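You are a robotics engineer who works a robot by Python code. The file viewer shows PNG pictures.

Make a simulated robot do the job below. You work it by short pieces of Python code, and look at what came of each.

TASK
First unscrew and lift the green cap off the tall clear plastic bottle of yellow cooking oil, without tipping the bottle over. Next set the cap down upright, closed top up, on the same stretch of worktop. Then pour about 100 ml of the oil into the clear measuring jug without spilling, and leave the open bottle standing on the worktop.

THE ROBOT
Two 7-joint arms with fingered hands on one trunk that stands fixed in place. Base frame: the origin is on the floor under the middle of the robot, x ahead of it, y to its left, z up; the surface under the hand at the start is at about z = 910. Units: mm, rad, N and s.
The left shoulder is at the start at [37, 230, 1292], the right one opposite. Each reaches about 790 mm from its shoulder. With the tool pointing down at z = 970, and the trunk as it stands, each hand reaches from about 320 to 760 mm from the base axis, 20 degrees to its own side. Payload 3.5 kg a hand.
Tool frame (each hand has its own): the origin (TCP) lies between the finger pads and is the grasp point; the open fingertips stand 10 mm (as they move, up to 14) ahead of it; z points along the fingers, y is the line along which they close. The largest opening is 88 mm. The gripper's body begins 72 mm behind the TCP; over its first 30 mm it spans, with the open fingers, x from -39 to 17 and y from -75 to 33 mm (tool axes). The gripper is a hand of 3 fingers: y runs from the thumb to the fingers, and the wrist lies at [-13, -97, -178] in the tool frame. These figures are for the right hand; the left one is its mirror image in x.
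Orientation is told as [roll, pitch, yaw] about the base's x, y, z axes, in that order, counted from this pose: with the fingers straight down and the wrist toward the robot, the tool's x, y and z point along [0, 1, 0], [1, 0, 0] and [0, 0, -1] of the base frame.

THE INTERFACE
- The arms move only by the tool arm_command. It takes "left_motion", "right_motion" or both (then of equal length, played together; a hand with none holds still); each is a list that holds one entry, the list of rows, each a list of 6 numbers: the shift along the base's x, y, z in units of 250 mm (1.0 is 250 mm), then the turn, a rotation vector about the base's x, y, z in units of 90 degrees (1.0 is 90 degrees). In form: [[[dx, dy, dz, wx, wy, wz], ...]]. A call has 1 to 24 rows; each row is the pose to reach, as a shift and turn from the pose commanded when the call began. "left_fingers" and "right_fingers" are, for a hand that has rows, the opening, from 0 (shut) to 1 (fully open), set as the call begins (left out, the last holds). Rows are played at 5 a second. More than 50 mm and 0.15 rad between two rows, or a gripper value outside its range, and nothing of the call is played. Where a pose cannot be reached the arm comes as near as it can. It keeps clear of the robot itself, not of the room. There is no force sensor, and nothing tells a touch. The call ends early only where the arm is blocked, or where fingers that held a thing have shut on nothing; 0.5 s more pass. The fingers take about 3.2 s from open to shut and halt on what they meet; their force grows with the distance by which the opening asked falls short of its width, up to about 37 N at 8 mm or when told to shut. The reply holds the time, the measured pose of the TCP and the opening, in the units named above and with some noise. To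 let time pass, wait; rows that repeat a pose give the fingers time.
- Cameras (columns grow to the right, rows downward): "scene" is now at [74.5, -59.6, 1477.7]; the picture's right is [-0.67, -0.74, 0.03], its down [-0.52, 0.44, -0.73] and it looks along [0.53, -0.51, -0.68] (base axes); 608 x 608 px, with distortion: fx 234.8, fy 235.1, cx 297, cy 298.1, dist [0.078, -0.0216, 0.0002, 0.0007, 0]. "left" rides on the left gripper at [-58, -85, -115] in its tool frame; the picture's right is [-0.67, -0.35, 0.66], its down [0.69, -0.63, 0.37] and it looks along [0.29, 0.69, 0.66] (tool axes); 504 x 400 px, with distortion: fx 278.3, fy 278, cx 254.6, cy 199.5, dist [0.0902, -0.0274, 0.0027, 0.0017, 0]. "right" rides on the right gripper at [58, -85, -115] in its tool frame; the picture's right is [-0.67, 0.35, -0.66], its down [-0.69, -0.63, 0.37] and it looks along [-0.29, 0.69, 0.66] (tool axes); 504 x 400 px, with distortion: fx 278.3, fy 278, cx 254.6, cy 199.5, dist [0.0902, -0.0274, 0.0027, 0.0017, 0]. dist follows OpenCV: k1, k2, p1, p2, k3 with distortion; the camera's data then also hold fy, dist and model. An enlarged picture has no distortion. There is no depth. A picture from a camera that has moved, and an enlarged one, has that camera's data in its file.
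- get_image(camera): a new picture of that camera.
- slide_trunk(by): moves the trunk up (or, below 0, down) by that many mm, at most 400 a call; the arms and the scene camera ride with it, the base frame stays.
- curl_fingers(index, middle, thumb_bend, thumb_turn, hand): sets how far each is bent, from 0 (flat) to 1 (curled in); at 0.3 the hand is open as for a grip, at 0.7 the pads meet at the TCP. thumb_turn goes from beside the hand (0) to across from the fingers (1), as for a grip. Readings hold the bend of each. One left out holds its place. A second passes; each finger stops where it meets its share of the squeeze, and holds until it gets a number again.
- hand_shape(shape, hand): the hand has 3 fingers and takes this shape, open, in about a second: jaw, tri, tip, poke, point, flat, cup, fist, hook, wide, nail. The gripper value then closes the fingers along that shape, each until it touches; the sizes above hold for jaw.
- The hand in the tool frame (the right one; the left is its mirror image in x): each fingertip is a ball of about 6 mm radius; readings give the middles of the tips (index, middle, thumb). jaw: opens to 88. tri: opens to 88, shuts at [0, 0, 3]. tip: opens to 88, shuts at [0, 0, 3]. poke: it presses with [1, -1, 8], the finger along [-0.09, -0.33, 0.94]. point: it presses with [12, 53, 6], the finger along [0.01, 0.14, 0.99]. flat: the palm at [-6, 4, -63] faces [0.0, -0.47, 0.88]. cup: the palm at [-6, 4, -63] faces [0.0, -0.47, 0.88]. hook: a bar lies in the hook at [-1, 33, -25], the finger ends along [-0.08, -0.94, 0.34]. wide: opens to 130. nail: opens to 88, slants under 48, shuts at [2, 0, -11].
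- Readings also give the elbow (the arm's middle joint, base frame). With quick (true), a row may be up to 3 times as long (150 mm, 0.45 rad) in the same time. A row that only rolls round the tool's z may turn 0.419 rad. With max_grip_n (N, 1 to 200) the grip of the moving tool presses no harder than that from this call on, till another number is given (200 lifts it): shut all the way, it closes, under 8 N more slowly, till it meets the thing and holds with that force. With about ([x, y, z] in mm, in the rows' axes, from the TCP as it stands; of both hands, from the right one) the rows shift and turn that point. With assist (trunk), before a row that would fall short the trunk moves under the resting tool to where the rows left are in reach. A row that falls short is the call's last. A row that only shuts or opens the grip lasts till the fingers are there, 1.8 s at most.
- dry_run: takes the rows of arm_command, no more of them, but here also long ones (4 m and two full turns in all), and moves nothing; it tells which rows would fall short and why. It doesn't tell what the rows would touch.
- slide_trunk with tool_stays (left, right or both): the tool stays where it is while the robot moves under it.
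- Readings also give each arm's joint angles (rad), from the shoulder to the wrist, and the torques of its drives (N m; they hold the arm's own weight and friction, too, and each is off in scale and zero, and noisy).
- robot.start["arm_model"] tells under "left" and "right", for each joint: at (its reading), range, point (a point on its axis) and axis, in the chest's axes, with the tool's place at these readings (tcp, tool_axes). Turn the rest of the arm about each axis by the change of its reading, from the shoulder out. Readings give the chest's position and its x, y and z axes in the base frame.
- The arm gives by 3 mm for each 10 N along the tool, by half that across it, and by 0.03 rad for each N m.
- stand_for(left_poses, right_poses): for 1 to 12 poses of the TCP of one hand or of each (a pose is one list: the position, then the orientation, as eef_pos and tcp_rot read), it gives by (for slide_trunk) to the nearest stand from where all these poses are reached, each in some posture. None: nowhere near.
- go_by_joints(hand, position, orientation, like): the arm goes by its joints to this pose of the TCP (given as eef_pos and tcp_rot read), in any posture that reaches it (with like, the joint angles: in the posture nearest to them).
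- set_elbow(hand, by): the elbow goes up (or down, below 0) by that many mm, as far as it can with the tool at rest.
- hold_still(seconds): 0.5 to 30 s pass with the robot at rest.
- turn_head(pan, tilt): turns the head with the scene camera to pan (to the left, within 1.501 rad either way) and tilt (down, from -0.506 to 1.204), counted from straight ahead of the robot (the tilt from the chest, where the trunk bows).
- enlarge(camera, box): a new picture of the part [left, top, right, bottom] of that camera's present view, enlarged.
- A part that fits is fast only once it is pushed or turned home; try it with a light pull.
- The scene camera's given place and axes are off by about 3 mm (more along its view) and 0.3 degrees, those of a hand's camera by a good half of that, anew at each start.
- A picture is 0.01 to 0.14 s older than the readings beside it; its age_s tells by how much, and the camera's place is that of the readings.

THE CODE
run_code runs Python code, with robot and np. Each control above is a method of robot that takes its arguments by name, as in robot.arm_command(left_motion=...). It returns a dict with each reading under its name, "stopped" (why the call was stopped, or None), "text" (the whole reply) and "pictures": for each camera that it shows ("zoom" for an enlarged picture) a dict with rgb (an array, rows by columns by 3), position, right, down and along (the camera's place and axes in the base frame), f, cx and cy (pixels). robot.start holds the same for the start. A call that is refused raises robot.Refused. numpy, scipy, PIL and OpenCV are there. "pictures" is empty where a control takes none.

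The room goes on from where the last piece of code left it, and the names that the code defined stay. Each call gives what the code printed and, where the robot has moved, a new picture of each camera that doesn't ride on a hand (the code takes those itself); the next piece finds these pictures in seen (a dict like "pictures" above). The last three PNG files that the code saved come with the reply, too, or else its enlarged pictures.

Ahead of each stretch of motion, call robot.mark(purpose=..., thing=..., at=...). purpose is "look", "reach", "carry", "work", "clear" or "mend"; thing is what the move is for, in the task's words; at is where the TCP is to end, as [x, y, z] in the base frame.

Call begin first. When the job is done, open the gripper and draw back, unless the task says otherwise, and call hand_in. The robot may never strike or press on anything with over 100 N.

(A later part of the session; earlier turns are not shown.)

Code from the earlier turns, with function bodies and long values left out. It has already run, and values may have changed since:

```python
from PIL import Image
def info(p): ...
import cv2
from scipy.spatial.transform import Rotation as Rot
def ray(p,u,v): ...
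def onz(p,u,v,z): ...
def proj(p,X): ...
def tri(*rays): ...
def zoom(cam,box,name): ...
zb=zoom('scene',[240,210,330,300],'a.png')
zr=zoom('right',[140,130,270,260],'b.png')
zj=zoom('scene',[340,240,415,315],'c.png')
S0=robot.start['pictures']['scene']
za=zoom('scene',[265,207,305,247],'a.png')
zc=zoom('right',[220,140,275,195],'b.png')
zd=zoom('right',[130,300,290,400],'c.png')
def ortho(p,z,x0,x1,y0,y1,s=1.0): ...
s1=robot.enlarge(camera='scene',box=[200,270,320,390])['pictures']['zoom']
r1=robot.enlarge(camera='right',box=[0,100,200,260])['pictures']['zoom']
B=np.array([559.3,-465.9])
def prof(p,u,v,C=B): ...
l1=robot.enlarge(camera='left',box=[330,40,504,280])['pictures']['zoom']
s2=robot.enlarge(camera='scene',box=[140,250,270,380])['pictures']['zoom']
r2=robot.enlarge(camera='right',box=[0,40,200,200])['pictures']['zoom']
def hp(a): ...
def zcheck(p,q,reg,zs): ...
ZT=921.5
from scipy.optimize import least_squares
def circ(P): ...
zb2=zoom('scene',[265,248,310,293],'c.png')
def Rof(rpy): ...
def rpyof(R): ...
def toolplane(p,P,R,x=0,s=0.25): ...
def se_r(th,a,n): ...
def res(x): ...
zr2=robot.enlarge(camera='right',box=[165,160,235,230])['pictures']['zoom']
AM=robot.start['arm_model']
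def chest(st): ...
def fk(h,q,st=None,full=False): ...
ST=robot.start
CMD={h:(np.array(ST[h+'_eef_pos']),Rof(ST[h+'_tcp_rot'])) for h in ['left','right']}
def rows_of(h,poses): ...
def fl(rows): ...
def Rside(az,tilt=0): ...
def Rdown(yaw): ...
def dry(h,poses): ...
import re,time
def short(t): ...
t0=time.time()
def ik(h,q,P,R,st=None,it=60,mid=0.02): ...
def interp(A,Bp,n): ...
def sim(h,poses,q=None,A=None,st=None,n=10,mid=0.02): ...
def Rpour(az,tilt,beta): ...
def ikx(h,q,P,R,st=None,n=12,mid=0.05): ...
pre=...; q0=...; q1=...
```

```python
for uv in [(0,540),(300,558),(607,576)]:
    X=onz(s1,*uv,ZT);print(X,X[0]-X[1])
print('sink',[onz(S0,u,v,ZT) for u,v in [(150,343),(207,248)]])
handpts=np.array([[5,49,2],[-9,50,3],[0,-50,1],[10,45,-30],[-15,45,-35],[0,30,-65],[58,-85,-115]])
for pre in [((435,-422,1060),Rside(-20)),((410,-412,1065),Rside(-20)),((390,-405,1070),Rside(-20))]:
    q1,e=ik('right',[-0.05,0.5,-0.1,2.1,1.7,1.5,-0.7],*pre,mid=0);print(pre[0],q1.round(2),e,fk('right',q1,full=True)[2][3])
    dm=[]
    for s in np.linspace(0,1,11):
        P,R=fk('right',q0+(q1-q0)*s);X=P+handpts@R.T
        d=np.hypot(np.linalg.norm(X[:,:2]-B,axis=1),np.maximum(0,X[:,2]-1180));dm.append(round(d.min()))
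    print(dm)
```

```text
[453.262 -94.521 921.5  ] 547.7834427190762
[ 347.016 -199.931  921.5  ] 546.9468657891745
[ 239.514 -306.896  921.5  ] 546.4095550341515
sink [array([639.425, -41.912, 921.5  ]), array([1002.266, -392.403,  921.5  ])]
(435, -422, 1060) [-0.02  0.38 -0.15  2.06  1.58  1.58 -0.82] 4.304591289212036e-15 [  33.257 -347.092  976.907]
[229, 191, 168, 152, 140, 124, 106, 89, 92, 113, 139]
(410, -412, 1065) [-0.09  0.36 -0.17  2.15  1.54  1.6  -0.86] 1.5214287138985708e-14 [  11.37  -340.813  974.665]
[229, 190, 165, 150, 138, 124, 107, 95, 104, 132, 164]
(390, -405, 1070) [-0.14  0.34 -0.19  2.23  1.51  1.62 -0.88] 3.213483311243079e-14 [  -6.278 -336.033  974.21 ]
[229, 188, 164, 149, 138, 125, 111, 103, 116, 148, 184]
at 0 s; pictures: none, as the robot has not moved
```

```python
def show(st,h):
    print(h,'t',st['time_s'],'stopped',st['stopped'],'pos',st[h+'_eef_pos'],'rot',st[h+'_tcp_rot'],'w',st[h+'_grip_width'])
    P,R=CMD[h];print('  err',np.array(st[h+'_eef_pos'])-P,np.degrees(Rot.from_matrix(Rof(st[h+'_tcp_rot'])@R.T).as_rotvec()).round(2))
    print('  q',st[h+'_joint angles'],'tq',st[h+'_joint torques'],'elbow',st[h+'_elbow']);print('  tips',st[h+'_fingertips'],'bend',st[h+'_bend'],'chest',st['chest position'])
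pre=(np.array([410,-412,1065.]),Rside(-20))
q1,e=ik('right',[-0.05,0.7,-0.1,2.1,1.8,1.5,-0.7],*pre,mid=0);print(q1)
robot.mark(purpose='reach',thing='bottle of cooking oil',at=[550,-462,1040])
ST=robot.go_by_joints(hand='right',position=pre[0].tolist(),orientation=rpyof(pre[1]).tolist(),like=q1.tolist())
CMD['right']=pre;show(ST,'right')
if not ST['stopped']:
    ST=robot.hand_shape(shape='wide',hand='right');show(ST,'right')
R1=robot.get_image(camera='right')['pictures']['right'];Image.fromarray(R1['rgb']).resize((1008,800)).save('a.png')
```

```text
[-0.075  0.435 -0.219  2.155  1.529  1.7   -0.859]
right t 5.0 stopped None pos [409.5, -411.4, 1065.5] rot [1.568, -0.001, -1.923] w 88.0
  err [-0.5  0.6  0.5] [ 0.    0.17 -0.18]
  q [0.115, 0.878, -0.583, 2.173, 1.433, 2.34, -0.937] tq [5.21, 5.48, 3.93, 2.7, -0.42, -0.42, 0.0] elbow [71.7, -461.5, 1056.7]
  tips [[5.1, 49.4, 2.4], [-9.1, 50.2, 3.6], [-0.1, -49.3, 0.8]] bend [0.3, 0.3, 0.3, 0.97] chest [-16.7, -2.4, 1259.9]
right t 5.9 stopped None pos [409.6, -411.3, 1065.5] rot [1.568, -0.004, -1.923] w 128.1
  err [-0.4  0.7  0.5] [-0.16  0.23 -0.18]
  q [0.115, 0.878, -0.583, 2.173, 1.433, 2.34, -0.935] tq [5.06, 5.75, 3.98, 2.7, -0.38, -0.41, 0.01] elbow [71.7, -461.5, 1056.7]
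  tips [[4.6, 70.2, -11.3], [-9.0, 70.2, -10.2], [-0.8, -70.2, -12.8]] bend [0.14, 0.16, 0.0, 1.0] chest [-16.6, -2.4, 1259.9]
at 6 s; pictures: scene, a.png
```

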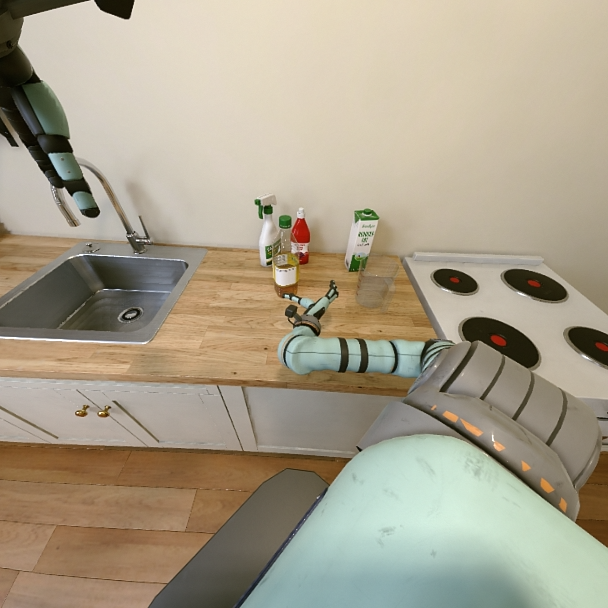

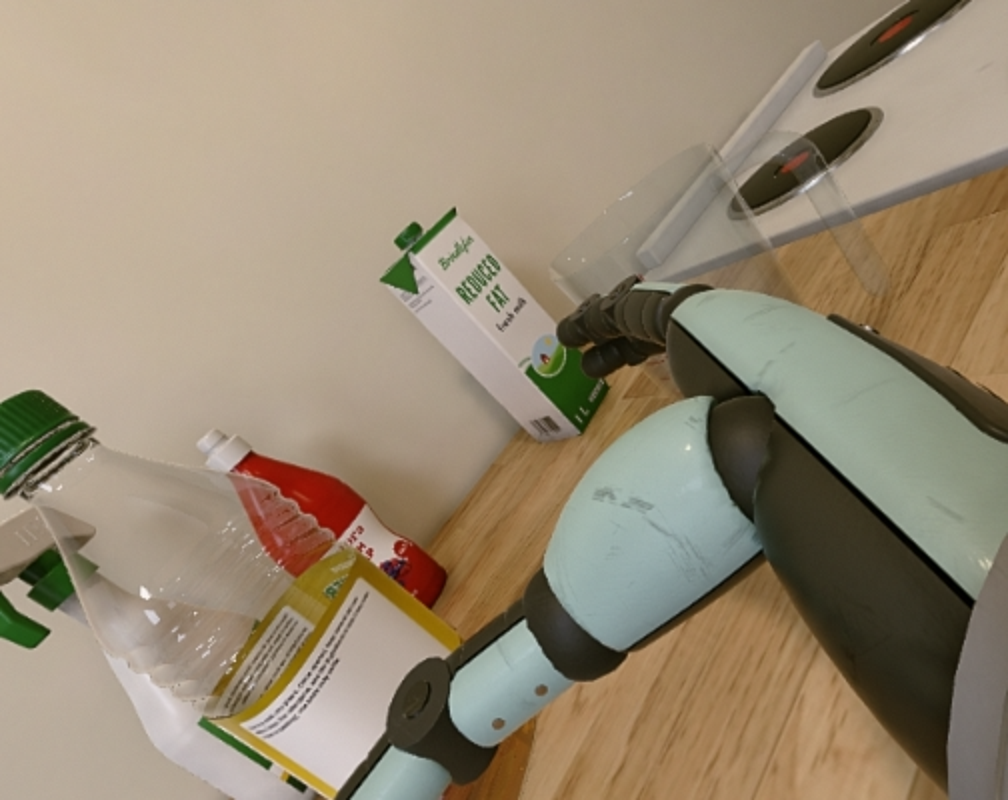

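```python
def Z(cam,box): return robot.enlarge(camera=cam,box=[int(b) for b in box])['pictures']['zoom']
def dots(im,p,X,col=(255,0,0),s=1,r=1):
    for uv in proj(p,X): cv2.circle(im,tuple(np.round((uv+0.5)*s-0.5).astype(int).tolist()),r,col,-1)
def ring(c,r,n=48):
    th=np.linspace(0,2*np.pi,n,endpoint=False);return np.array(c)+np.c_[r*np.cos(th),r*np.sin(th),0*th]
def up(p,s=2): return cv2.resize(p['rgb'],None,fx=s,fy=s,interpolation=cv2.INTER_CUBIC)
def vplane(p,C,w,z0,z1,s=0.25,grid=10):
    d=np.array(C[:2])-p['position'][:2];d/=np.linalg.norm(d);n=np.array([d[1],-d[0],0])
    xs=np.arange(-w,w,s);zs=np.arange(z1,z0,-s);G=np.stack(np.meshgrid(xs,zs),-1).reshape(-1,2)
    uv=proj(p,np.array([C[0],C[1],0])+np.outer(G[:,0],n)+np.outer(G[:,1],[0,0,1])).reshape(len(zs),len(xs),2).astype(np.float32)
    o=cv2.remap(p['rgb'],uv[...,0],uv[...,1],cv2.INTER_CUBIC)
    if grid:
        for x in range(-w,w,grid): o[::3,int(round((x+w)/s))]=(255,0,0) if x==0 else (0,0,255)
        for z in range(z1,z0,-grid): o[int(round((z1-z)/s)),::3]=(0,0,255);cv2.putText(o,str(z),(0,int((z1-z)/s)),0,0.35,(255,0,0))
    return o
hb=Z('right',[0,180,260,400]);Image.fromarray(vplane(hb,B,60,1010,1210,0.2)).save('a.png')
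hj=Z('right',[260,50,460,210]);im=up(hj);dots(im,hj,ring([344,-662,1062],60),s=2);dots(im,hj,ring([342.4,-661.7,923],47.5),s=2);Image.fromarray(im).save('b.png')
zh=Z('scene',[270,265,350,345]);Image.fromarray(toolplane(zh,np.array(ST['right_eef_pos']),Rof(ST['right_tcp_rot']))).save('c.png')
```

```text
at 6 s; pictures: a.png, b.png, c.png
```

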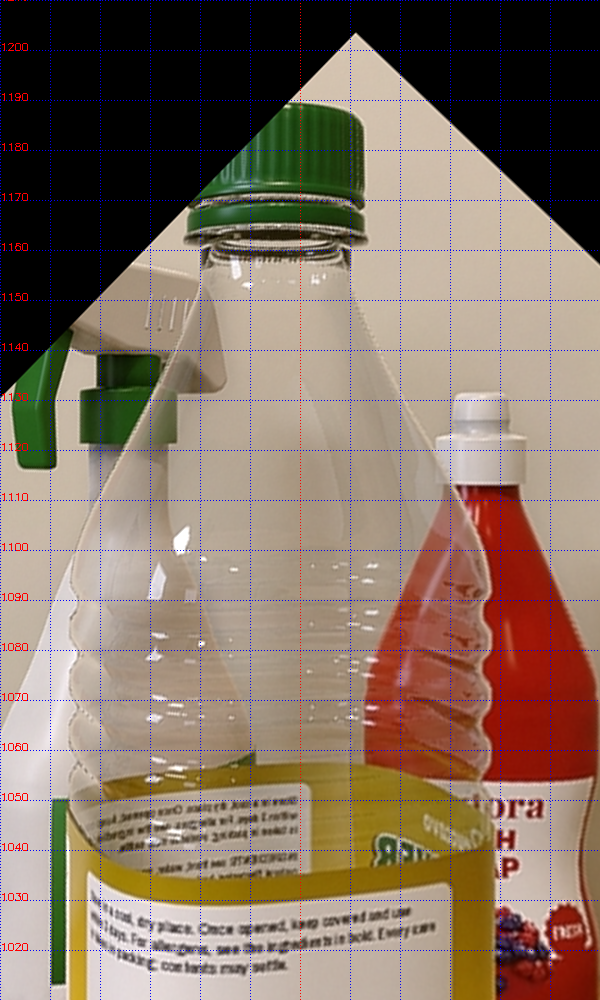

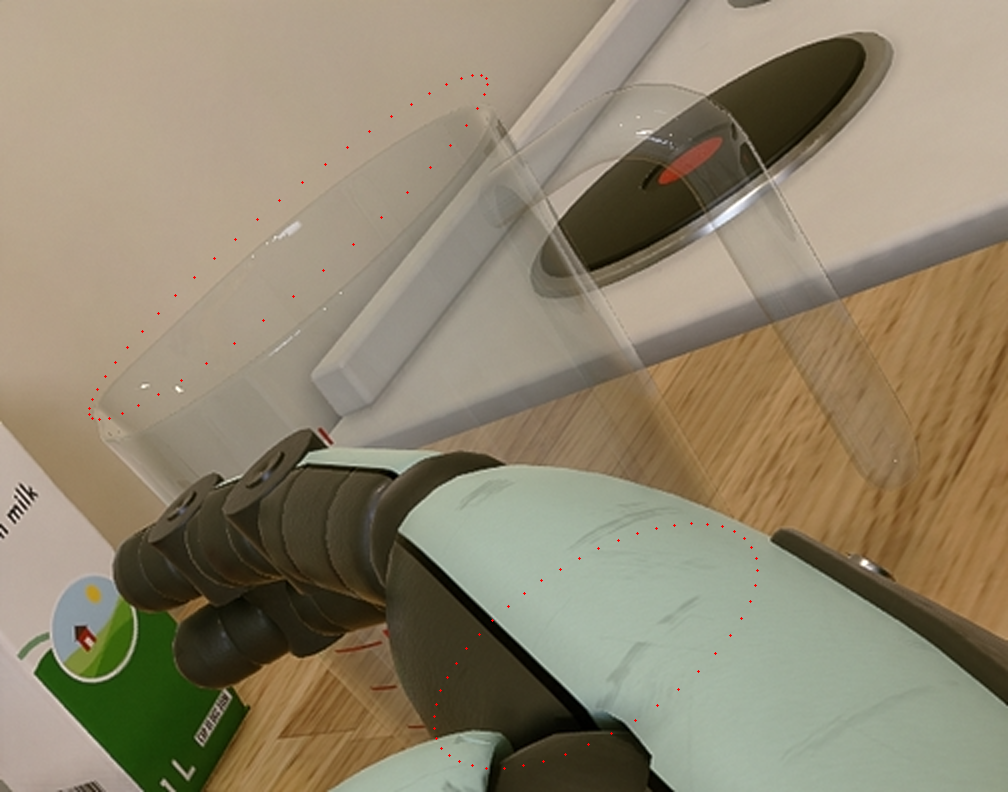

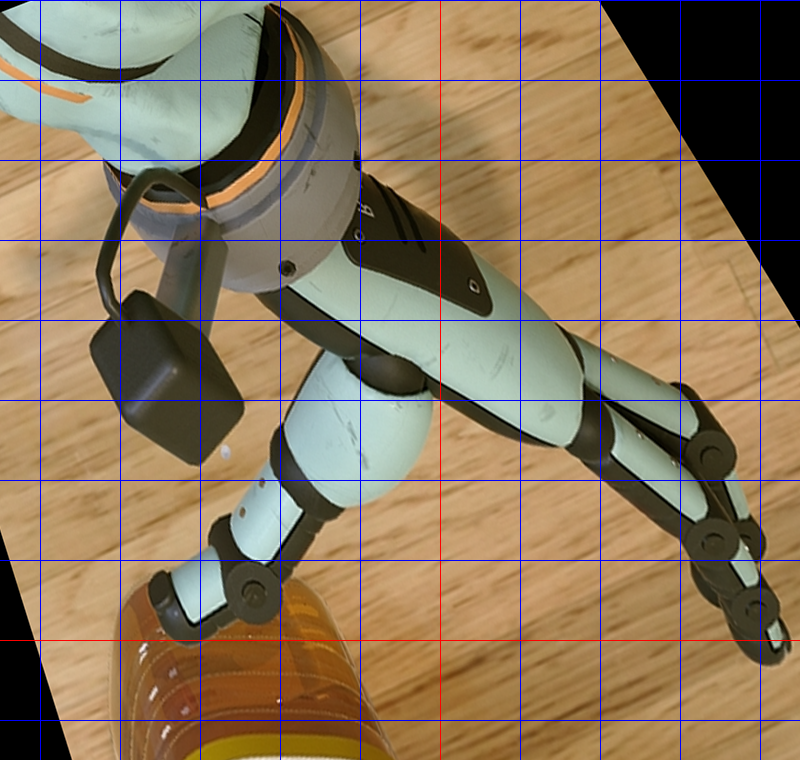

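```python
import os,glob
print(sorted(os.listdir('.')))
f=sorted(glob.glob('*_zoom.png'))[-1];print(Image.open(f).info)
def tipsW(st,h): return np.array(st[h+'_eef_pos'])+np.array(st[h+'_fingertips'])@Rof(st[h+'_tcp_rot']).T
def Zat(cam,X,half):
    p=robot.get_image(camera=cam)['pictures'][cam];u,v=proj(p,X).mean(0);H,W=p['rgb'].shape[:2]
    hw=half;hh=half*H/W
    u=np.clip(u,hw,W-hw);v=np.clip(v,hh,H-hh)
    return Z(cam,[u-hw,v-hh,u+hw,v+hh])
def tipov(p,T,s=1):
    im=up(p,s)
    for X in T:
        uv=proj(p,X)[0];r=6*p['f']/((X-p['position'])@p['along'])
        cv2.circle(im,tuple(np.round((uv+.5)*s-.5).astype(int).tolist()),int(r*s),(255,0,0),1)
    print(proj(p,T).round(1).tolist());return im
STb=ST
TR=tipsW(ST,'right');TL=tipsW(ST,'left')
sR=Zat('scene',TR[[0,2]],36);sL=Zat('scene',TL[[0,2]],50)
Image.fromarray(np.hstack([tipov(sR,TR),tipov(sL,TL)])).save('a.png')
rR=Zat('right',TR[:2],45);lL=Zat('left',TL[:2],45);lL2=Zat('left',TL[2:],45)
Image.fromarray(np.hstack([tipov(rR,TR[:2]),tipov(lL,TL[:2]),tipov(lL2,TL[2:])])).save('b.png')
T0=tipsW(robot.start,'right')
Image.fromarray(np.hstack([tipov(zr,T0[:2]),tipov(zd,T0[2:])])).save('c.png')
```

```text
['.link', '.mark', '.new', '.shown', 'a.png', 'b.png', 'c.png', 'left.png', 'now.json', 'pics', 'printed.txt', 'right.png', 'z.png']
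Traceback (most recent call last):
  File "code13", line 3, in <module>
    f=sorted(glob.glob('*_zoom.png'))[-1];print(Image.open(f).info)
      ~~~~~~~~~~~~~~~~~~~~~~~~~~~~~~~^^^^
IndexError: list index out of range
at 6 s; pictures: none, as the robot has not moved
```

```python
def tipsW(st,h): return np.array(st[h+'_eef_pos'])+np.array(st[h+'_fingertips'])@Rof(st[h+'_tcp_rot']).T
def Zat(cam,X,half):
    p=robot.get_image(camera=cam)['pictures'][cam];u,v=proj(p,X).mean(0);H,W=p['rgb'].shape[:2]
    hw=half;hh=half*H/W
    u=np.clip(u,hw,W-hw);v=np.clip(v,hh,H-hh)
    return Z(cam,[u-hw,v-hh,u+hw,v+hh])
def tipov(p,T,s=1):
    im=up(p,s)
    for X in T:
        uv=proj(p,X)[0];r=6*p['f']/((X-p['position'])@p['along'])
        cv2.circle(im,tuple(np.round((uv+.5)*s-.5).astype(int).tolist()),int(r*s),(255,0,0),1)
    print(proj(p,T).round(1).tolist());return im
STb=ST
TR=tipsW(ST,'right');TL=tipsW(ST,'left')
sR=Zat('scene',TR[[0,2]],36);sL=Zat('scene',TL[[0,2]],50)
Image.fromarray(np.hstack([tipov(sR,TR),tipov(sL,TL)])).save('a.png')
rR=Zat('right',TR[:2],45);lL=Zat('left',TL[:2],45);lL2=Zat('left',TL[2:],45)
Image.fromarray(np.hstack([tipov(rR,TR[:2]),tipov(lL,TL[:2]),tipov(lL2,TL[2:])])).save('b.png')
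T0=tipsW(robot.start,'right')
Image.fromarray(np.hstack([tipov(zr,T0[:2]),tipov(zd,T0[2:])])).save('c.png')
```

```text
[[508.1, 247.3], [501.5, 277.4], [102.2, 366.7]]
[[262.5, 220.9], [168.3, 244.2], [344.4, 400.2]]
[[225.7, 161.5], [287.0, 241.3]]
[[290.5, 161.9], [219.1, 240.4]]
[[252.2, 203.1]]
[[418.5, 188.1], [457.8, 231.7]]
[[193.9, 225.2]]
at 6 s; pictures: a.png, b.png, c.png
```

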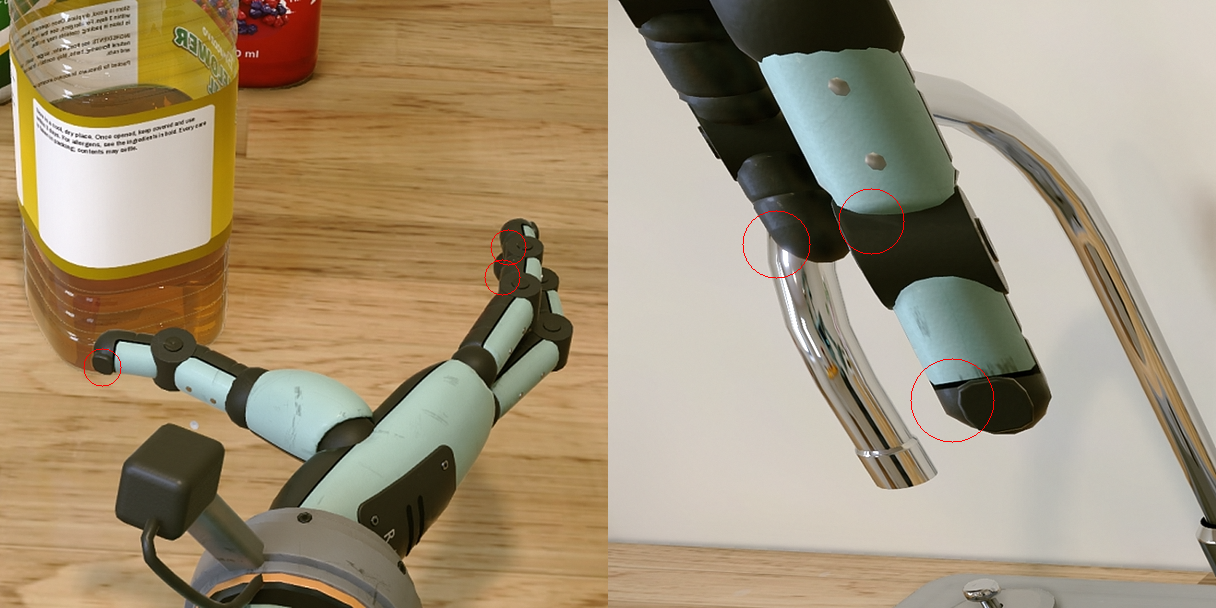

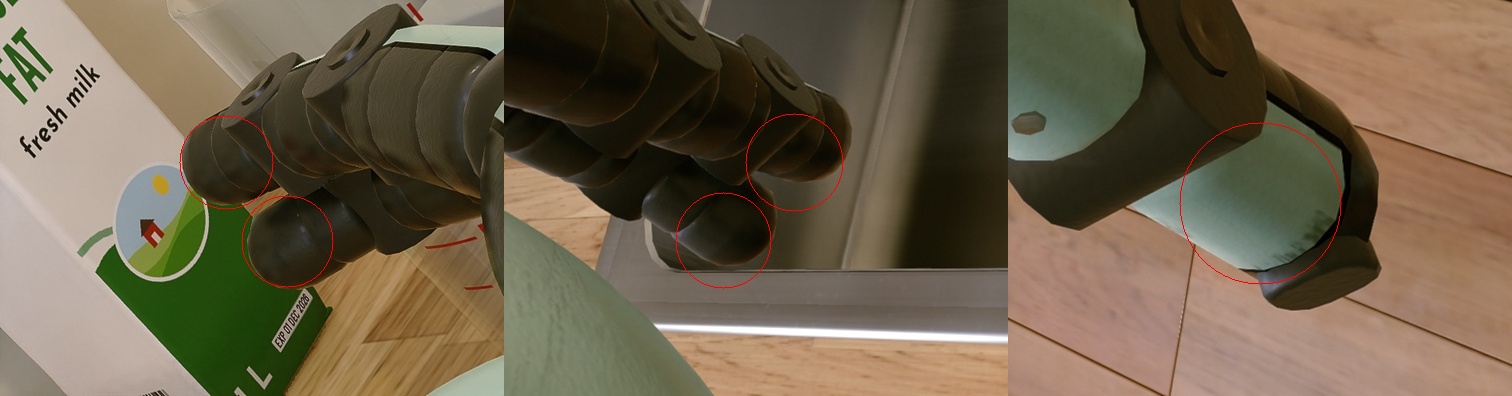

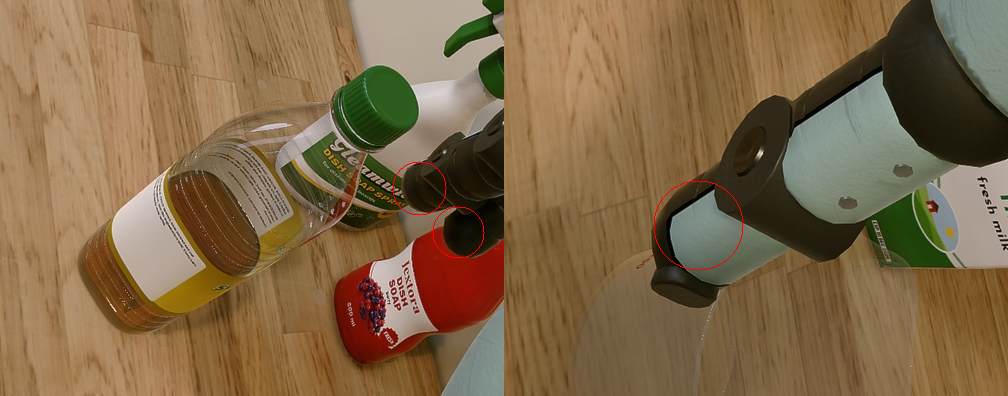

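```python
def rect(p,O,U,V,h,s):
    a=np.arange(-h,h+s/2,s);G=np.stack(np.meshgrid(a,a),-1).reshape(-1,2)
    X=O+np.outer(G[:,0],U)+np.outer(G[:,1],V)
    if ((X-p['position'])@p['along']).min()<20: return None
    uv=proj(p,X).reshape(len(a),len(a),2).astype(np.float32);H,W=p['rgb'].shape[:2]
    if uv.min()<0 or uv[...,0].max()>W-1 or uv[...,1].max()>H-1: return None
    g=cv2.remap(p['rgb'].astype(np.float32).mean(2),uv[...,0],uv[...,1],cv2.INTER_LINEAR)
    return cv2.GaussianBlur(g,(0,0),1)-cv2.GaussianBlur(g,(0,0),6)
def pmatch(p,q,O,U=np.array([1.,0,0]),V=np.array([0,1.,0]),h=22,sr=22,s=0.7,th=0.7):
    O=np.array(O,float);n=round(h/s);m=round(sr/s)
    a=rect(p,O,U,V,n*s,s);b=rect(q,O,U,V,(n+m)*s,s)
    if a is None or b is None: return None
    c=cv2.matchTemplate(b,a,cv2.TM_CCOEFF_NORMED);j,i=np.unravel_index(c.argmax(),c.shape)
    if c.max()<th or min(i,j)==0 or max(i,j)==2*m: return None
    di=(c[j,i-1]-c[j,i+1])/(2*(c[j,i-1]-2*c[j,i]+c[j,i+1]));dj=(c[j-1,i]-c[j+1,i])/(2*(c[j-1,i]-2*c[j,i]+c[j+1,i]))
    d=np.array([i+di-m,j+dj-m])*s
    return proj(p,O)[0],proj(q,O+U*d[0]+V*d[1])[0],c.max(),d
Stiles=[Z('scene',[u,v,u+100,v+100]) for u in (150,200,250,300,340) for v in (245,290)]
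Rtiles=[Z('right',b) for b in ([200,200,340,310],[290,270,470,400],[360,90,504,210])]
Ltiles=[l1]
tracks=[]  # (kind,X0,[(cam,p,uv)])
def addpairs(ps,cp,qs,cq,pts):
    n=0;ds=[]
    for O in pts:
        best=None
        for p in ps:
            uv=proj(p,O)[0]
            if uv.min()<0 or uv[0]>p['rgb'].shape[1] or uv[1]>p['rgb'].shape[0]: continue
            for q in qs:
                uv=proj(q,O)[0]
                if uv.min()<0 or uv.max()>608: continue
                m=pmatch(p,q,O)
                if m and (best is None or m[2]>best[0][2]): best=(m,p,q)
        if best:
            m,p,q=best;tracks.append(('top',np.array(O,float),[(cp,p,m[0]),(cq,q,m[1])]));ds.append(m[3])
    print(cp,cq,len(ds),np.round(ds,1).tolist()[:12])
grid=[(x,y,919.) for x in range(150,900,45) for y in range(-900,0,45) if 580<x-y<1340 and -520<x+y<560]
addpairs([r1,r2],'right',[s1,s2],'scene',grid)
addpairs(Ltiles,'left',[s1,s2],'scene',grid)
addpairs(Ltiles,'left',[r1,r2],'right',grid)
addpairs(Rtiles,'right',Stiles,'scene',grid)
sm=Z('scene',[330,200,405,275]);rm=Z('right',[170,95,330,225]);ss=Z('scene',[395,225,575,405]);rs=Z('right',[340,0,504,130])
def pad(*ims):
    H=max(i.shape[0] for i in ims);return np.hstack([np.pad(i,((0,H-i.shape[0]),(0,0),(0,0))) for i in ims])
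Image.fromarray(pad(sm['rgb'],rm['rgb'])).save('a.png');Image.fromarray(pad(ss['rgb'],rs['rgb'])).save('b.png');Image.fromarray(up(hb)).save('c.png')
```

```text
right scene 55 [[-0.2, -1.2], [-0.1, -1.3], [0.2, -1.6], [0.2, -1.5], [0.2, -1.5], [0.2, -1.5], [2.4, -0.3], [0.6, -1.3], [0.5, -1.3], [0.5, -1.3], [0.6, -1.3], [0.6, -1.3]]
left scene 50 [[-1.2, -2.2], [-0.7, -1.5], [-0.6, -1.7], [-0.9, -1.9], [-1.3, -2.2], [-1.1, -2.3], [-1.0, -1.9], [-0.8, -2.1], [-0.6, -2.2], [-1.3, -2.2], [-1.2, -2.3], [-1.0, -1.9]]
left right 31 [[-2.1, -0.6], [-2.1, -0.7], [-2.1, -0.1], [-2.3, -0.4], [-2.3, -0.5], [-2.0, -0.7], [-2.6, -0.2], [-2.2, -0.0], [-2.7, -0.8], [-1.9, -0.3], [-2.3, -0.5], [-2.1, -0.7]]
right scene 11 [[-5.6, -16.7], [-5.4, -14.9], [-4.9, -14.0], [2.3, -16.3], [3.5, -17.5], [3.4, -16.6], [4.0, -14.5], [4.9, -17.5], [5.1, -16.3], [4.9, -15.4], [7.6, -15.3]]
at 6 s; pictures: a.png, b.png, c.png
```

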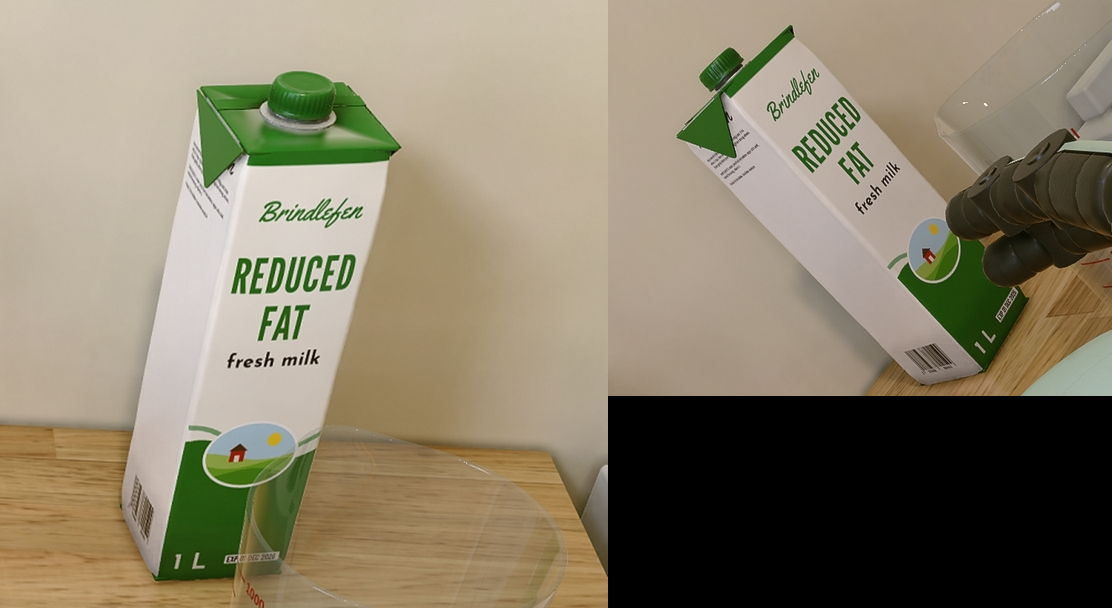

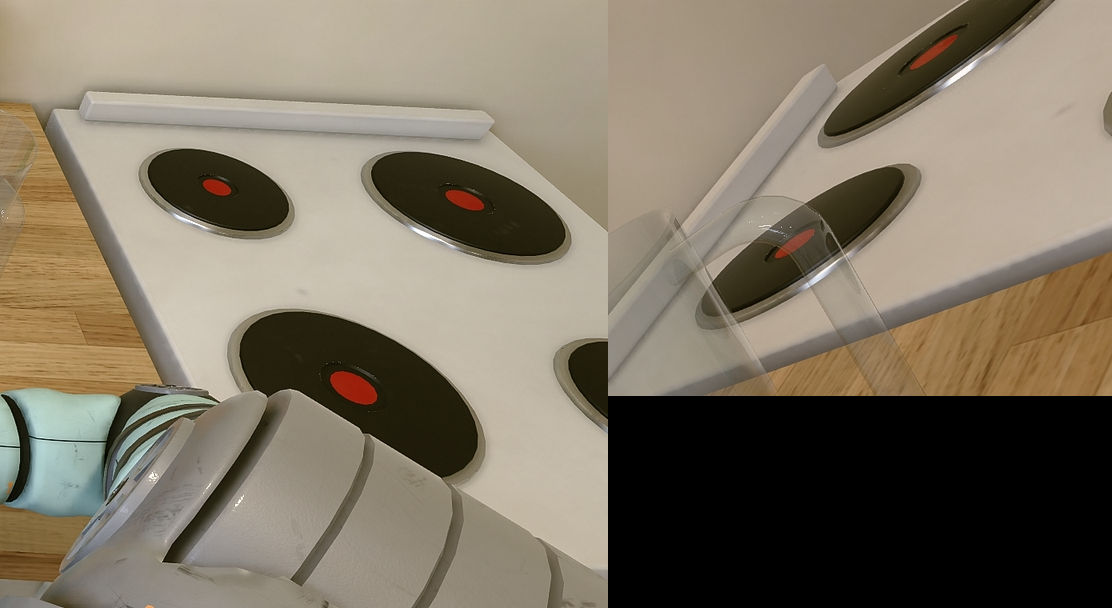

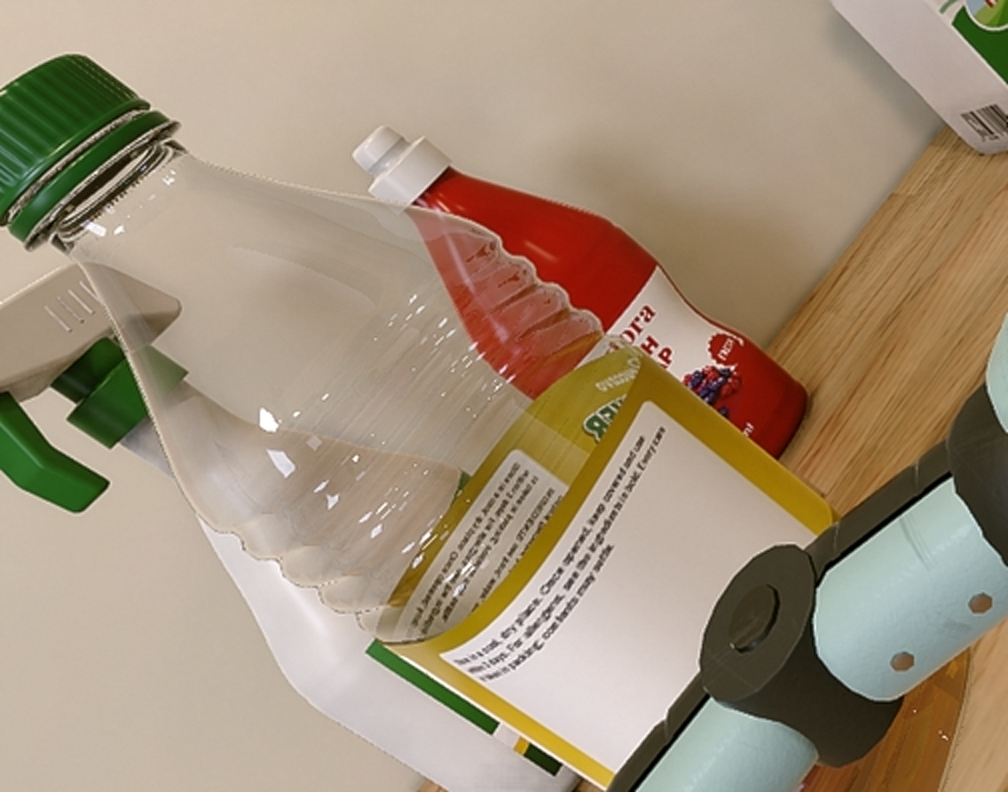

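```python
h2=lambda u,v:((u-.5)/2,(v-.5)/2)
free=[
 [('scene',za,(304,160)),('right',zc,(279,153))],
 [('scene',sm,(274,439)),('right',rm,(934-608,230))],
 [('scene',sm,(206,187)),('right',rm,(735-608,157))],
 [('scene',sm,(400,149)),('right',rm,(792-608,26))],
 [('scene',zj,(198,252)),('right',zd,(376,266)),('right',rR,(332,311))],
 [('scene',ss,(217,187)),('right',rs,(794-608,244))],
 [('scene',ss,(464,200)),('right',rs,(934-608,52))],
 [('scene',ss,(302,292)),('right',rs,(1066-608,107))],
 [('scene',zb2,(421,252)),('right',zr2,h2(396,654)),('right',hb,h2(648,398))],
 [('scene',zb2,(298,79)),('right',zr2,h2(721,462)),('right',hb,h2(518,447))],
 [('scene',zb2,(556,71)),('right',zr,(391,336)),('right',hb,h2(725,349))],
]
P0r=np.array(robot.start['right_eef_pos']);R0r=Rof(robot.start['right_tcp_rot'])
fixed=[('scene',sR,(519,237),TR[0],1.2),('scene',sR,(110,349),TR[2],1.5),('scene',sL,(206,228),TL[1],1.2),('scene',sL,(385,388),TL[2],1.5),
 ('scene',S0,proj(S0,P0r+R0r@[0,49.2,-0.5])[0],T0[0],1.2),('scene',S0,proj(S0,P0r+R0r@[0,38,-5])[0],T0[1],1.2),('scene',S0,proj(S0,P0r+R0r@[0,-53.7,-2])[0],T0[2],1.5),
 ('right',rR,(228,160),TR[0],1.0),('right',rR,(294,241),TR[1],1.0),('left',lL,(298,135),TL[0],1.0),('left',lL,(223,217),TL[1],1.0)]
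CI={'scene':0,'right':1,'left':2}
def corr(p,cam,x=None):
    x=CAL if x is None else x
    e=x[6*CI[cam]:6*CI[cam]+6];M=np.stack([p['right'],p['down'],p['along']],1);M2=M@Rot.from_rotvec(e[3:]).as_matrix()
    q=dict(p);q['position']=p['position']+M@e[:3];q['right'],q['down'],q['along']=M2.T;return q
def prep(cam,p,uv):
    o,d=ray(p,*uv);M=np.stack([p['right'],p['down'],p['along']],1);return CI[cam],o,M,np.linalg.solve(M,d)
def solve():
    Tt=[[prep(*o) for o in t[2]] for t in tracks];Tf=[[prep(*o) for o in t] for t in free];Tx=[(prep(*f[:3]),f[3],f[4]) for f in fixed]
    def res(x,v=False):
        Rs=[Rot.from_rotvec(x[6*i+3:6*i+6]).as_matrix() for i in range(3)]
        def rr(o):
            d=o[2]@Rs[o[0]]@o[3];return o[1]+o[2]@x[6*o[0]:6*o[0]+3],d/np.linalg.norm(d)
        a=[];b=[];c=[]
        for t in Tt:
            X=[];
            for o in t: oo,d=rr(o);X.append(oo+d*(x[18]-oo[2])/d[2])
            a+=list((X[0]-X[1])[:2]/2.0)
        for t in Tf:
            rs_=[rr(o) for o in t];X,_=tri(*rs_)
            for oo,d in rs_: b+=list(np.cross(X-oo,d)/0.6)
            if v: print(X,np.round(_,1))
        for o,X,s in Tx:
            oo,d=rr(o);c+=list(np.cross(X-oo,d)/s)
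        pr=x[:18]/np.r_[3,3,5,[.0052]*3,1.8,1.8,3,[.003]*3,1.8,1.8,3,[.003]*3]
        if v: print('top rms',np.std(a)*2,'fixed',np.linalg.norm(np.reshape(c,(-1,3)),axis=1).round(1),'prior',pr.round(1))
        return np.r_[a,b,c,pr]
    r=least_squares(res,np.r_[np.zeros(18),918],loss='soft_l1',f_scale=2,x_scale=np.r_[([1]*3+[.002]*3)*3,1]);res(r.x,True);return r.x
CAL=solve();print(CAL)
```

```text
[ 568.495 -467.303 1187.541] [0.3 0.3]
[ 468.467 -769.896  991.211] [0.1 0.1]
[ 520.591 -750.868 1101.907] [0.2 0.2]
[ 455.613 -788.753 1131.523] [0.1 0.1]
[ 457.746 -788.583  910.819] [0.1 0.1 0.1]
[ 195.095 -991.565  918.328] [0. 0.]
[    0.836 -1183.867   919.04 ] [0.2 0.2]
[  69.82  -890.708  914.48 ] [0.2 0.2]
[ 525.953 -477.097 1039.255] [0.7 0.3 0.5]
[ 600.061 -501.978 1039.455] [0.3 0.4 0.1]
[ 646.176 -641.553  963.579] [0.4 0.2 0.2]
top rms 0.30513583942075373 fixed [0.2 1.5 0.7 0.8 1.1 1.3 0.7 0.4 0.6 0.7 0.4] prior [-1.   0.8 -0.3 -0.4 -0.3 -0.7 -0.  -0.   0.5  0.5 -0.3 -0.4 -0.4  1.3  0.8 -0.3 -0.1 -0.1]
[ -2.974   2.454  -1.705  -0.002  -0.001  -0.003  -0.005  -0.075   1.549   0.002  -0.001  -0.001  -0.645   2.357   2.48   -0.001  -0.     -0.
 911.293]
at 6 s; pictures: none, as the robot has not moved
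```

```python
ZT=911.2;B=np.array([568.5,-467.3]);B0=B.copy()
cs=lambda p:corr(p,'scene');cr=lambda p:corr(p,'right');cl=lambda p:corr(p,'left')
pts=[(cs(zb2),uv) for uv in [(100,175),(115,205),(140,235),(170,258),(210,269),(250,269),(300,261),(350,251),(400,239),(435,222),(455,198),(130,103),(170,88),(220,76),(270,68),(320,65),(360,72),(400,95)]]
pts+=[(cr(zr2),h2(*uv)) for uv in [(253,350),(275,430),(340,550),(420,645),(510,683),(745,490),(700,380),(620,255),(540,188),(470,175)]]
r=least_squares(res,[40,3,-0.3,1046,*B]);print(r.x,np.degrees(r.x[2]),np.abs(r.fun).max());BF=r.x
def oil(z): 
    out=[]
    for p,uv in [(cr(zr2),h2(*uv)) for uv in [(350,292),(430,310),(500,390),(560,490),(595,570)]]+[(cs(zb2),uv) for uv in [(200,232),(250,222),(300,216),(350,222)]]:
        q=onz(p,*uv,z[0])[:2]-BF[4:6];out.append(np.linalg.norm(q)-se_r(np.arctan2(q[1],q[0])-BF[2],BF[0]-1,BF[1]))
    return out
r=least_squares(oil,[1005]);print('oil',r.x,r.fun)
rim=[(cs(zj),uv) for uv in [(200,243),(250,275),(330,297),(400,298),(455,277),(484,230),(460,185),(400,146),(340,122)]]+[(cr(hj),h2(*uv)) for uv in [(484,106),(400,145),(300,213),(200,372+37),(290,346),(400,250),(497,120)]]
def cres(x,obs):
    Rg=ring(x[:3],x[3],720);return [np.linalg.norm(np.cross(Rg-ray(p,*uv)[0],ray(p,*uv)[1]),axis=1).min() for p,uv in obs]
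r=least_squares(cres,[348,-668,1053,60],args=(rim,),diff_step=1e-4);print('rim',r.x,r.fun);JR=r.x
jb=circ(np.array([onz(cs(zj),u,v,ZT+2) for u,v in [(128,460),(160,515),(250,548),(330,535),(351,490),(300,420),(200,402)]]));print(jb)
for uv in [(0,540),(607,576)]:
    X=onz(cs(s1),*uv,ZT);print('edge',X,X[0]-X[1])
Image.fromarray(np.hstack([vplane(cr(hb),B,60,1000,1200,0.2),vplane(cs(zb),B,60,1000,1200,0.2)])).save('a.png')
im=up(hj);dots(im,cr(hj),ring(JR[:3],JR[3]),s=2);im2=up(zj,1);dots(im2,cs(zj),ring(JR[:3],JR[3]));dots(im2,cs(zj),ring([*JR[:2],ZT+2],jb[0][2]));Image.fromarray(pad(im,im2)).save('b.png')
```

```text
[  40.473    3.08    -0.345 1045.075  569.35  -467.816] -19.77060399188233 0.8971951522937687
oil [1000.234] [-0.532  0.329 -0.395 -0.335  0.923  0.212  0.025 -0.08  -0.226]
rim [ 348.074 -664.797 1054.912   60.631] [0.694 0.109 0.21  0.152 1.183 0.142 0.163 0.638 0.955 0.629 0.083 0.819 0.434 0.842 0.993 0.811]
(array([ 346.941, -666.084,   48.185]), np.float64(1.6121023910838161))
edge [457.591 -89.552 911.2  ] 547.1431607485193
edge [ 241.395 -306.133  911.2  ] 547.5278711262752
at 6 s; pictures: a.png, b.png
```

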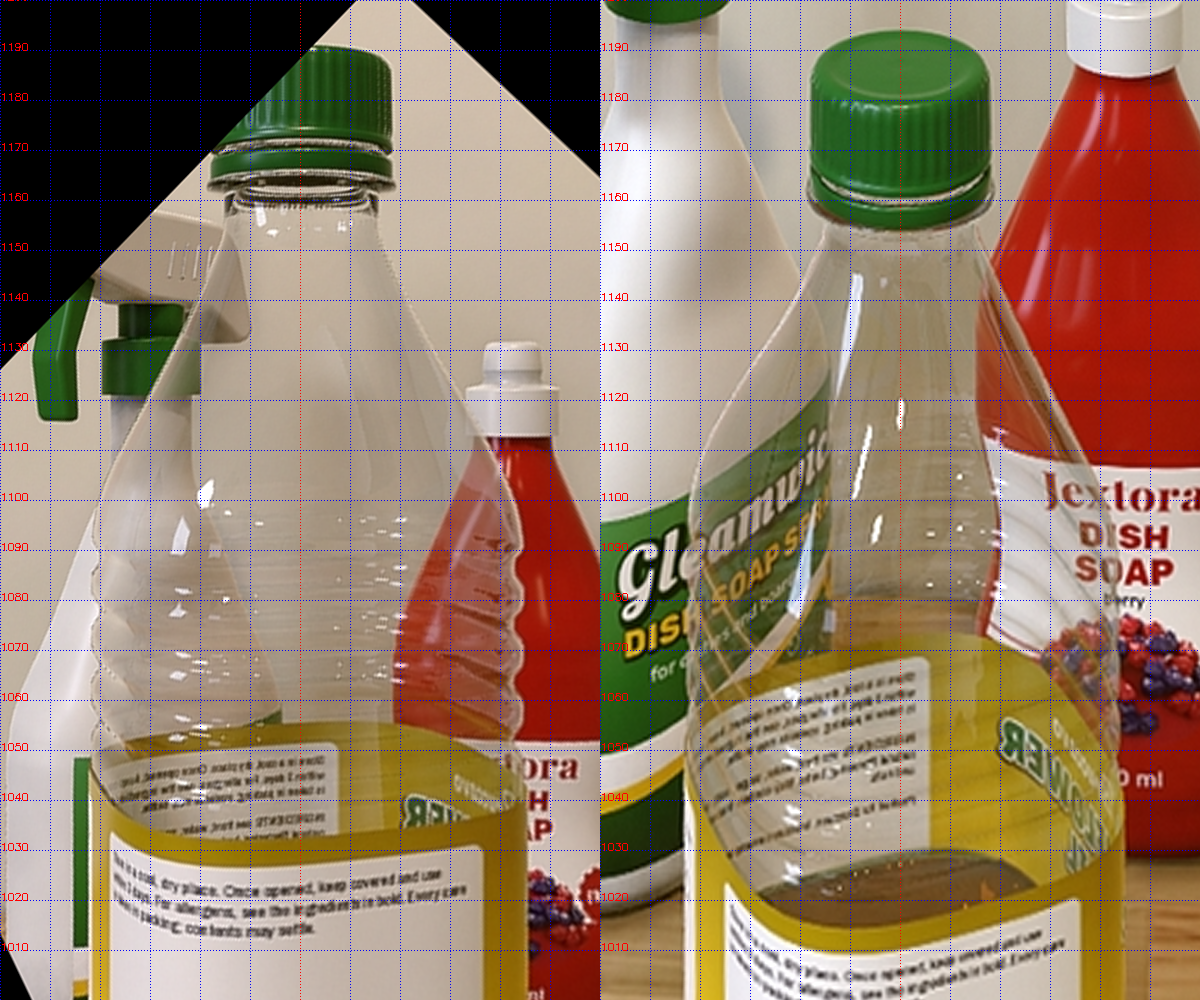

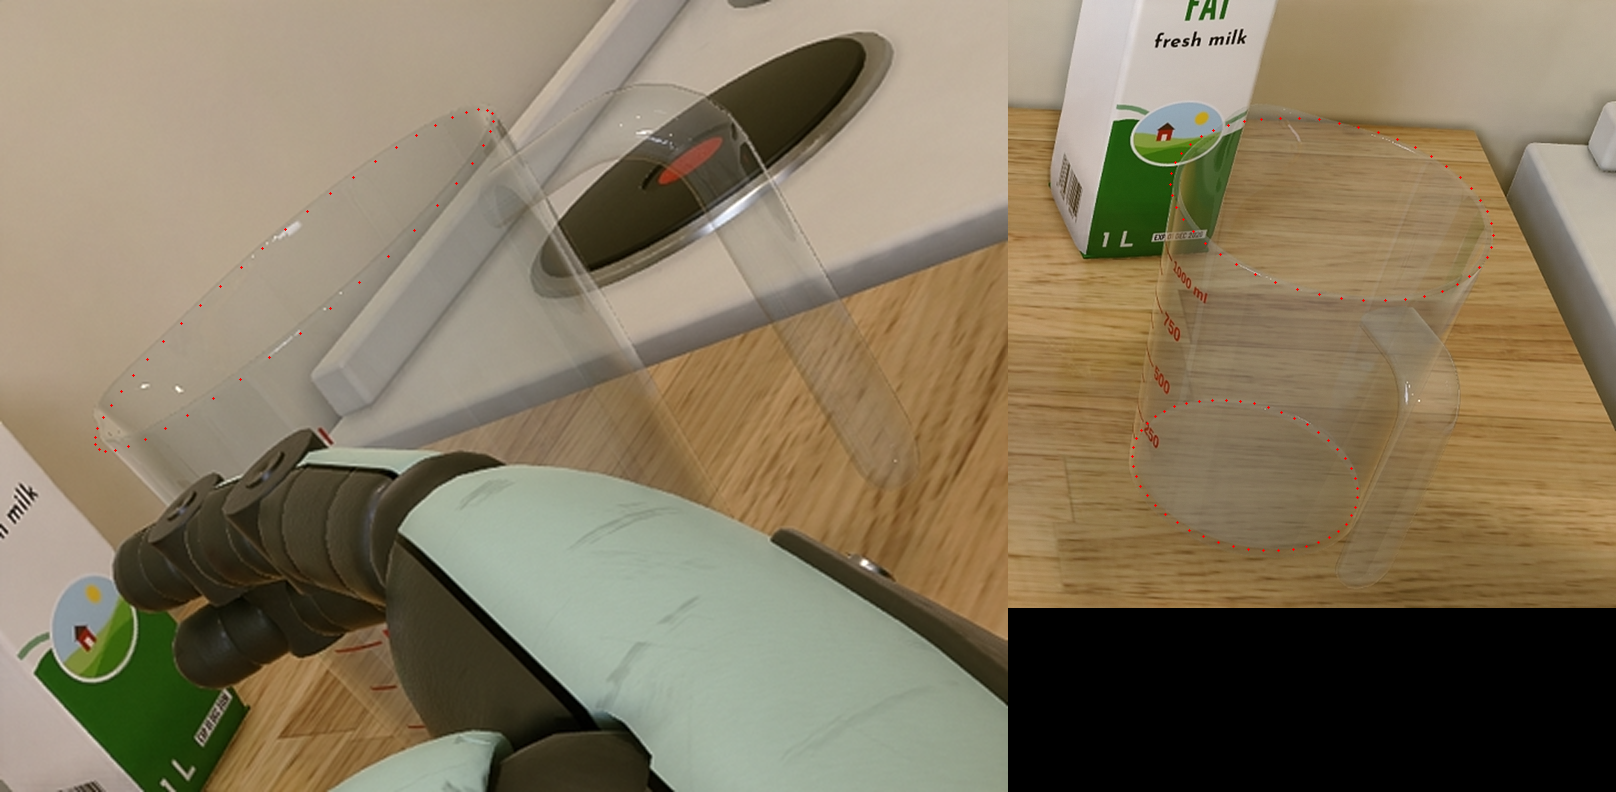

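```python
def ease(n): s=np.arange(1,n+1)/n; return 0.5-0.5*np.cos(np.pi*s)
def slerp(R0_,R1,s): return Rot.from_rotvec(Rot.from_matrix(R1@R0_.T).as_rotvec()*s).as_matrix()@R0_
def bez(C,s):
    C=[np.array(c,float) for c in C]
    while len(C)>1: C=[a+(b-a)*s for a,b in zip(C,C[1:])]
    return C[0]
def path(h,P,R,n,via=(),A=None):
    P0,R0_=A or CMD[h]
    return [(bez([P0,*via,P],s),slerp(R0_,R,s)) for s in ease(n)]
def move(left=None,right=None,lf=None,rf=None,quiet=False,**kw):
    global ST
    a=dict(kw)
    if left is not None: a['left_motion']=fl(rows_of('left',left))
    if right is not None: a['right_motion']=fl(rows_of('right',right))
    if lf is not None: a['left_fingers']=float(lf)
    if rf is not None: a['right_fingers']=float(rf)
    ST=robot.arm_command(**a)
    for h,ps in (('left',left),('right',right)):
        if ps is not None:
            CMD[h]=(np.array(ps[-1][0],float),ps[-1][1])
            if not quiet or ST['stopped']: show(ST,h)
    if ST['stopped']: print(ST['text']);raise RuntimeError('stopped')
    return ST
B=np.array([569,-467.5])
Rg=Rside(-24);G=np.r_[B,1028]-Rg@[0,-1,9]
ps=path('right',G,Rg,10,via=[G-Rg[:,2]*90])
print(G,dry('right',ps))
robot.mark(purpose='reach',thing='bottle of cooking oil',at=G.tolist())
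move(right=ps,rf=0.92)
print(ST['pictures'].keys())
zh=Zat('scene',G,40);Image.fromarray(zh['rgb']).save('a.png')
R1=robot.get_image(camera='right')['pictures']['right'];Image.fromarray(up(R1)).save('b.png')
```

```text
[ 560.371 -464.753 1028.   ] every row is in reach
right fingertips at the last pose, as now bent (base frame): [[522.0, -524.0, 1033.0], [523.0, -525.0, 1019.0], [578.0, -396.0, 1028.0]]
right t 8.3 stopped None pos [559.3, -464.1, 1028.8] rot [1.571, -0.001, -1.993] w 120.1
  err [-1.071  0.653  0.8  ] [-0.06  0.01 -0.19]
  q [0.524, 0.784, -0.698, 1.464, 1.854, 1.957, -0.49] tq [9.78, 6.37, 4.89, 2.4, -0.35, -0.27, -0.03] elbow [179.0, -425.6, 1079.7]
  tips [[4.9, 65.4, -7.7], [-8.5, 65.7, -7.3], [-0.4, -66.2, -8.5]] bend [0.18, 0.19, 0.0, 1.0] chest [-15.6, -1.8, 1261.8]
dict_keys([])
at 8 s; pictures: scene, a.png, b.png
```

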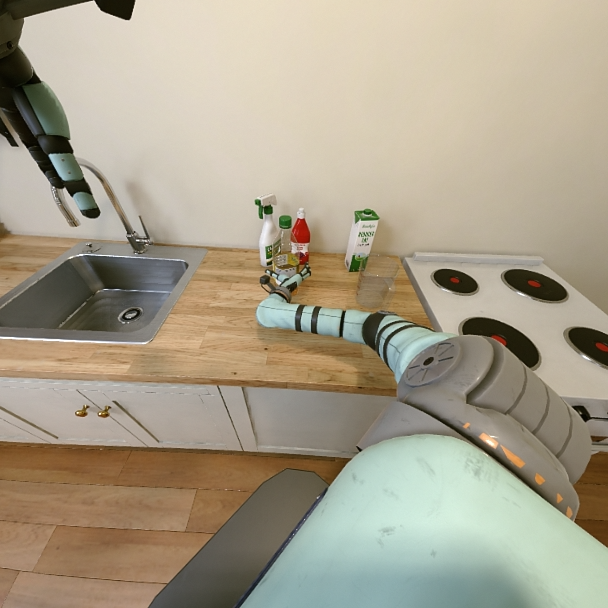

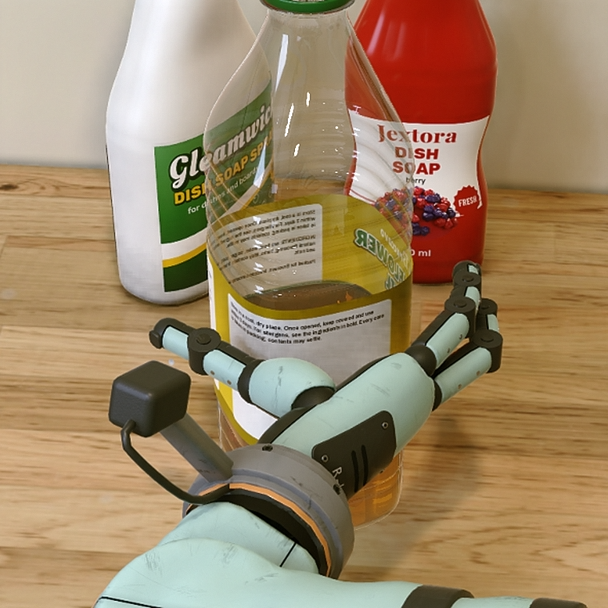

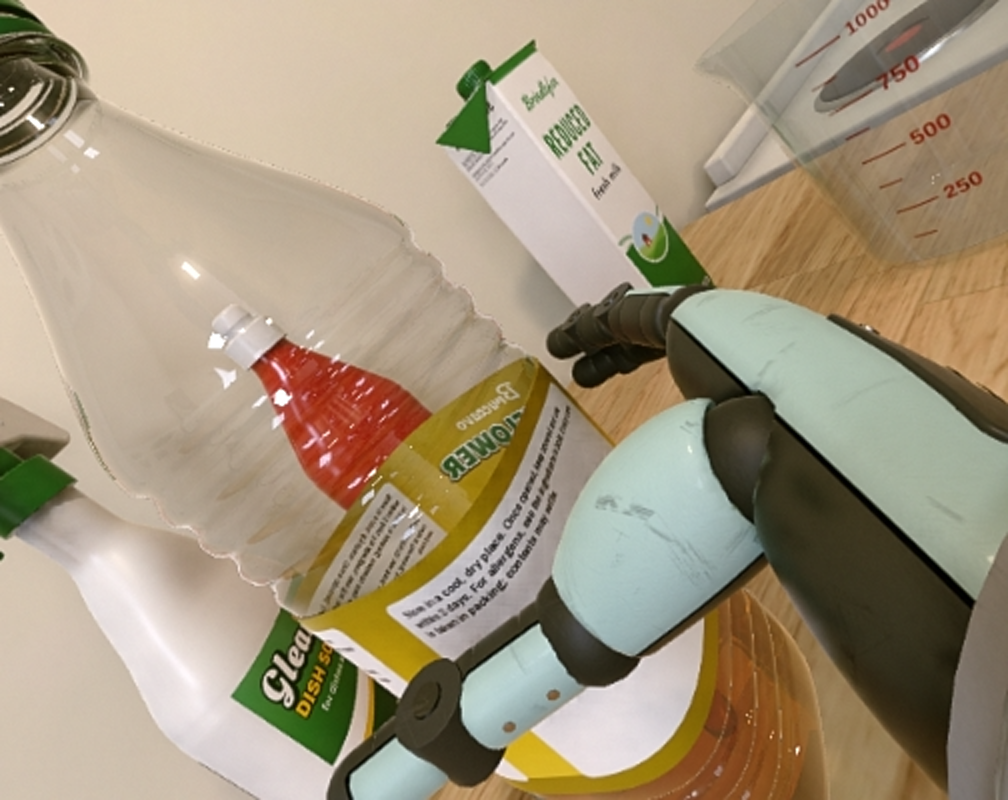

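```python
hj2=Z('right',[330,0,504,140]);Image.fromarray(up(hj2)).save('c.png')
robot.mark(purpose='reach',thing='bottle of cooking oil',at=G.tolist())
move(right=[CMD['right']]*2,rf=0)
zh=Z('scene',[240,210,330,300]);Image.fromarray(pad(zh['rgb'],zb['rgb'])).save('a.png')
R2=robot.get_image(camera='right')['pictures']['right'];Image.fromarray(up(R2)).save('b.png')
```

```text
right t 10.9 stopped None pos [559.3, -464.0, 1029.0] rot [1.571, -0.001, -1.991] w 76.6
  err [-1.071  0.753  1.   ] [-0.06  0.01 -0.08]
  q [0.524, 0.785, -0.698, 1.464, 1.855, 1.953, -0.489] tq [9.95, 6.82, 4.8, 1.45, -0.3, -0.13, 0.03] elbow [179.0, -425.6, 1079.7]
  tips [[4.8, 43.5, 4.4], [-9.8, 43.7, 3.1], [0.9, -41.0, 3.2]] bend [0.35, 0.36, 0.34, 0.98] chest [-16.0, -1.6, 1261.8]
at 11 s; pictures: scene, c.png, a.png, b.png
```

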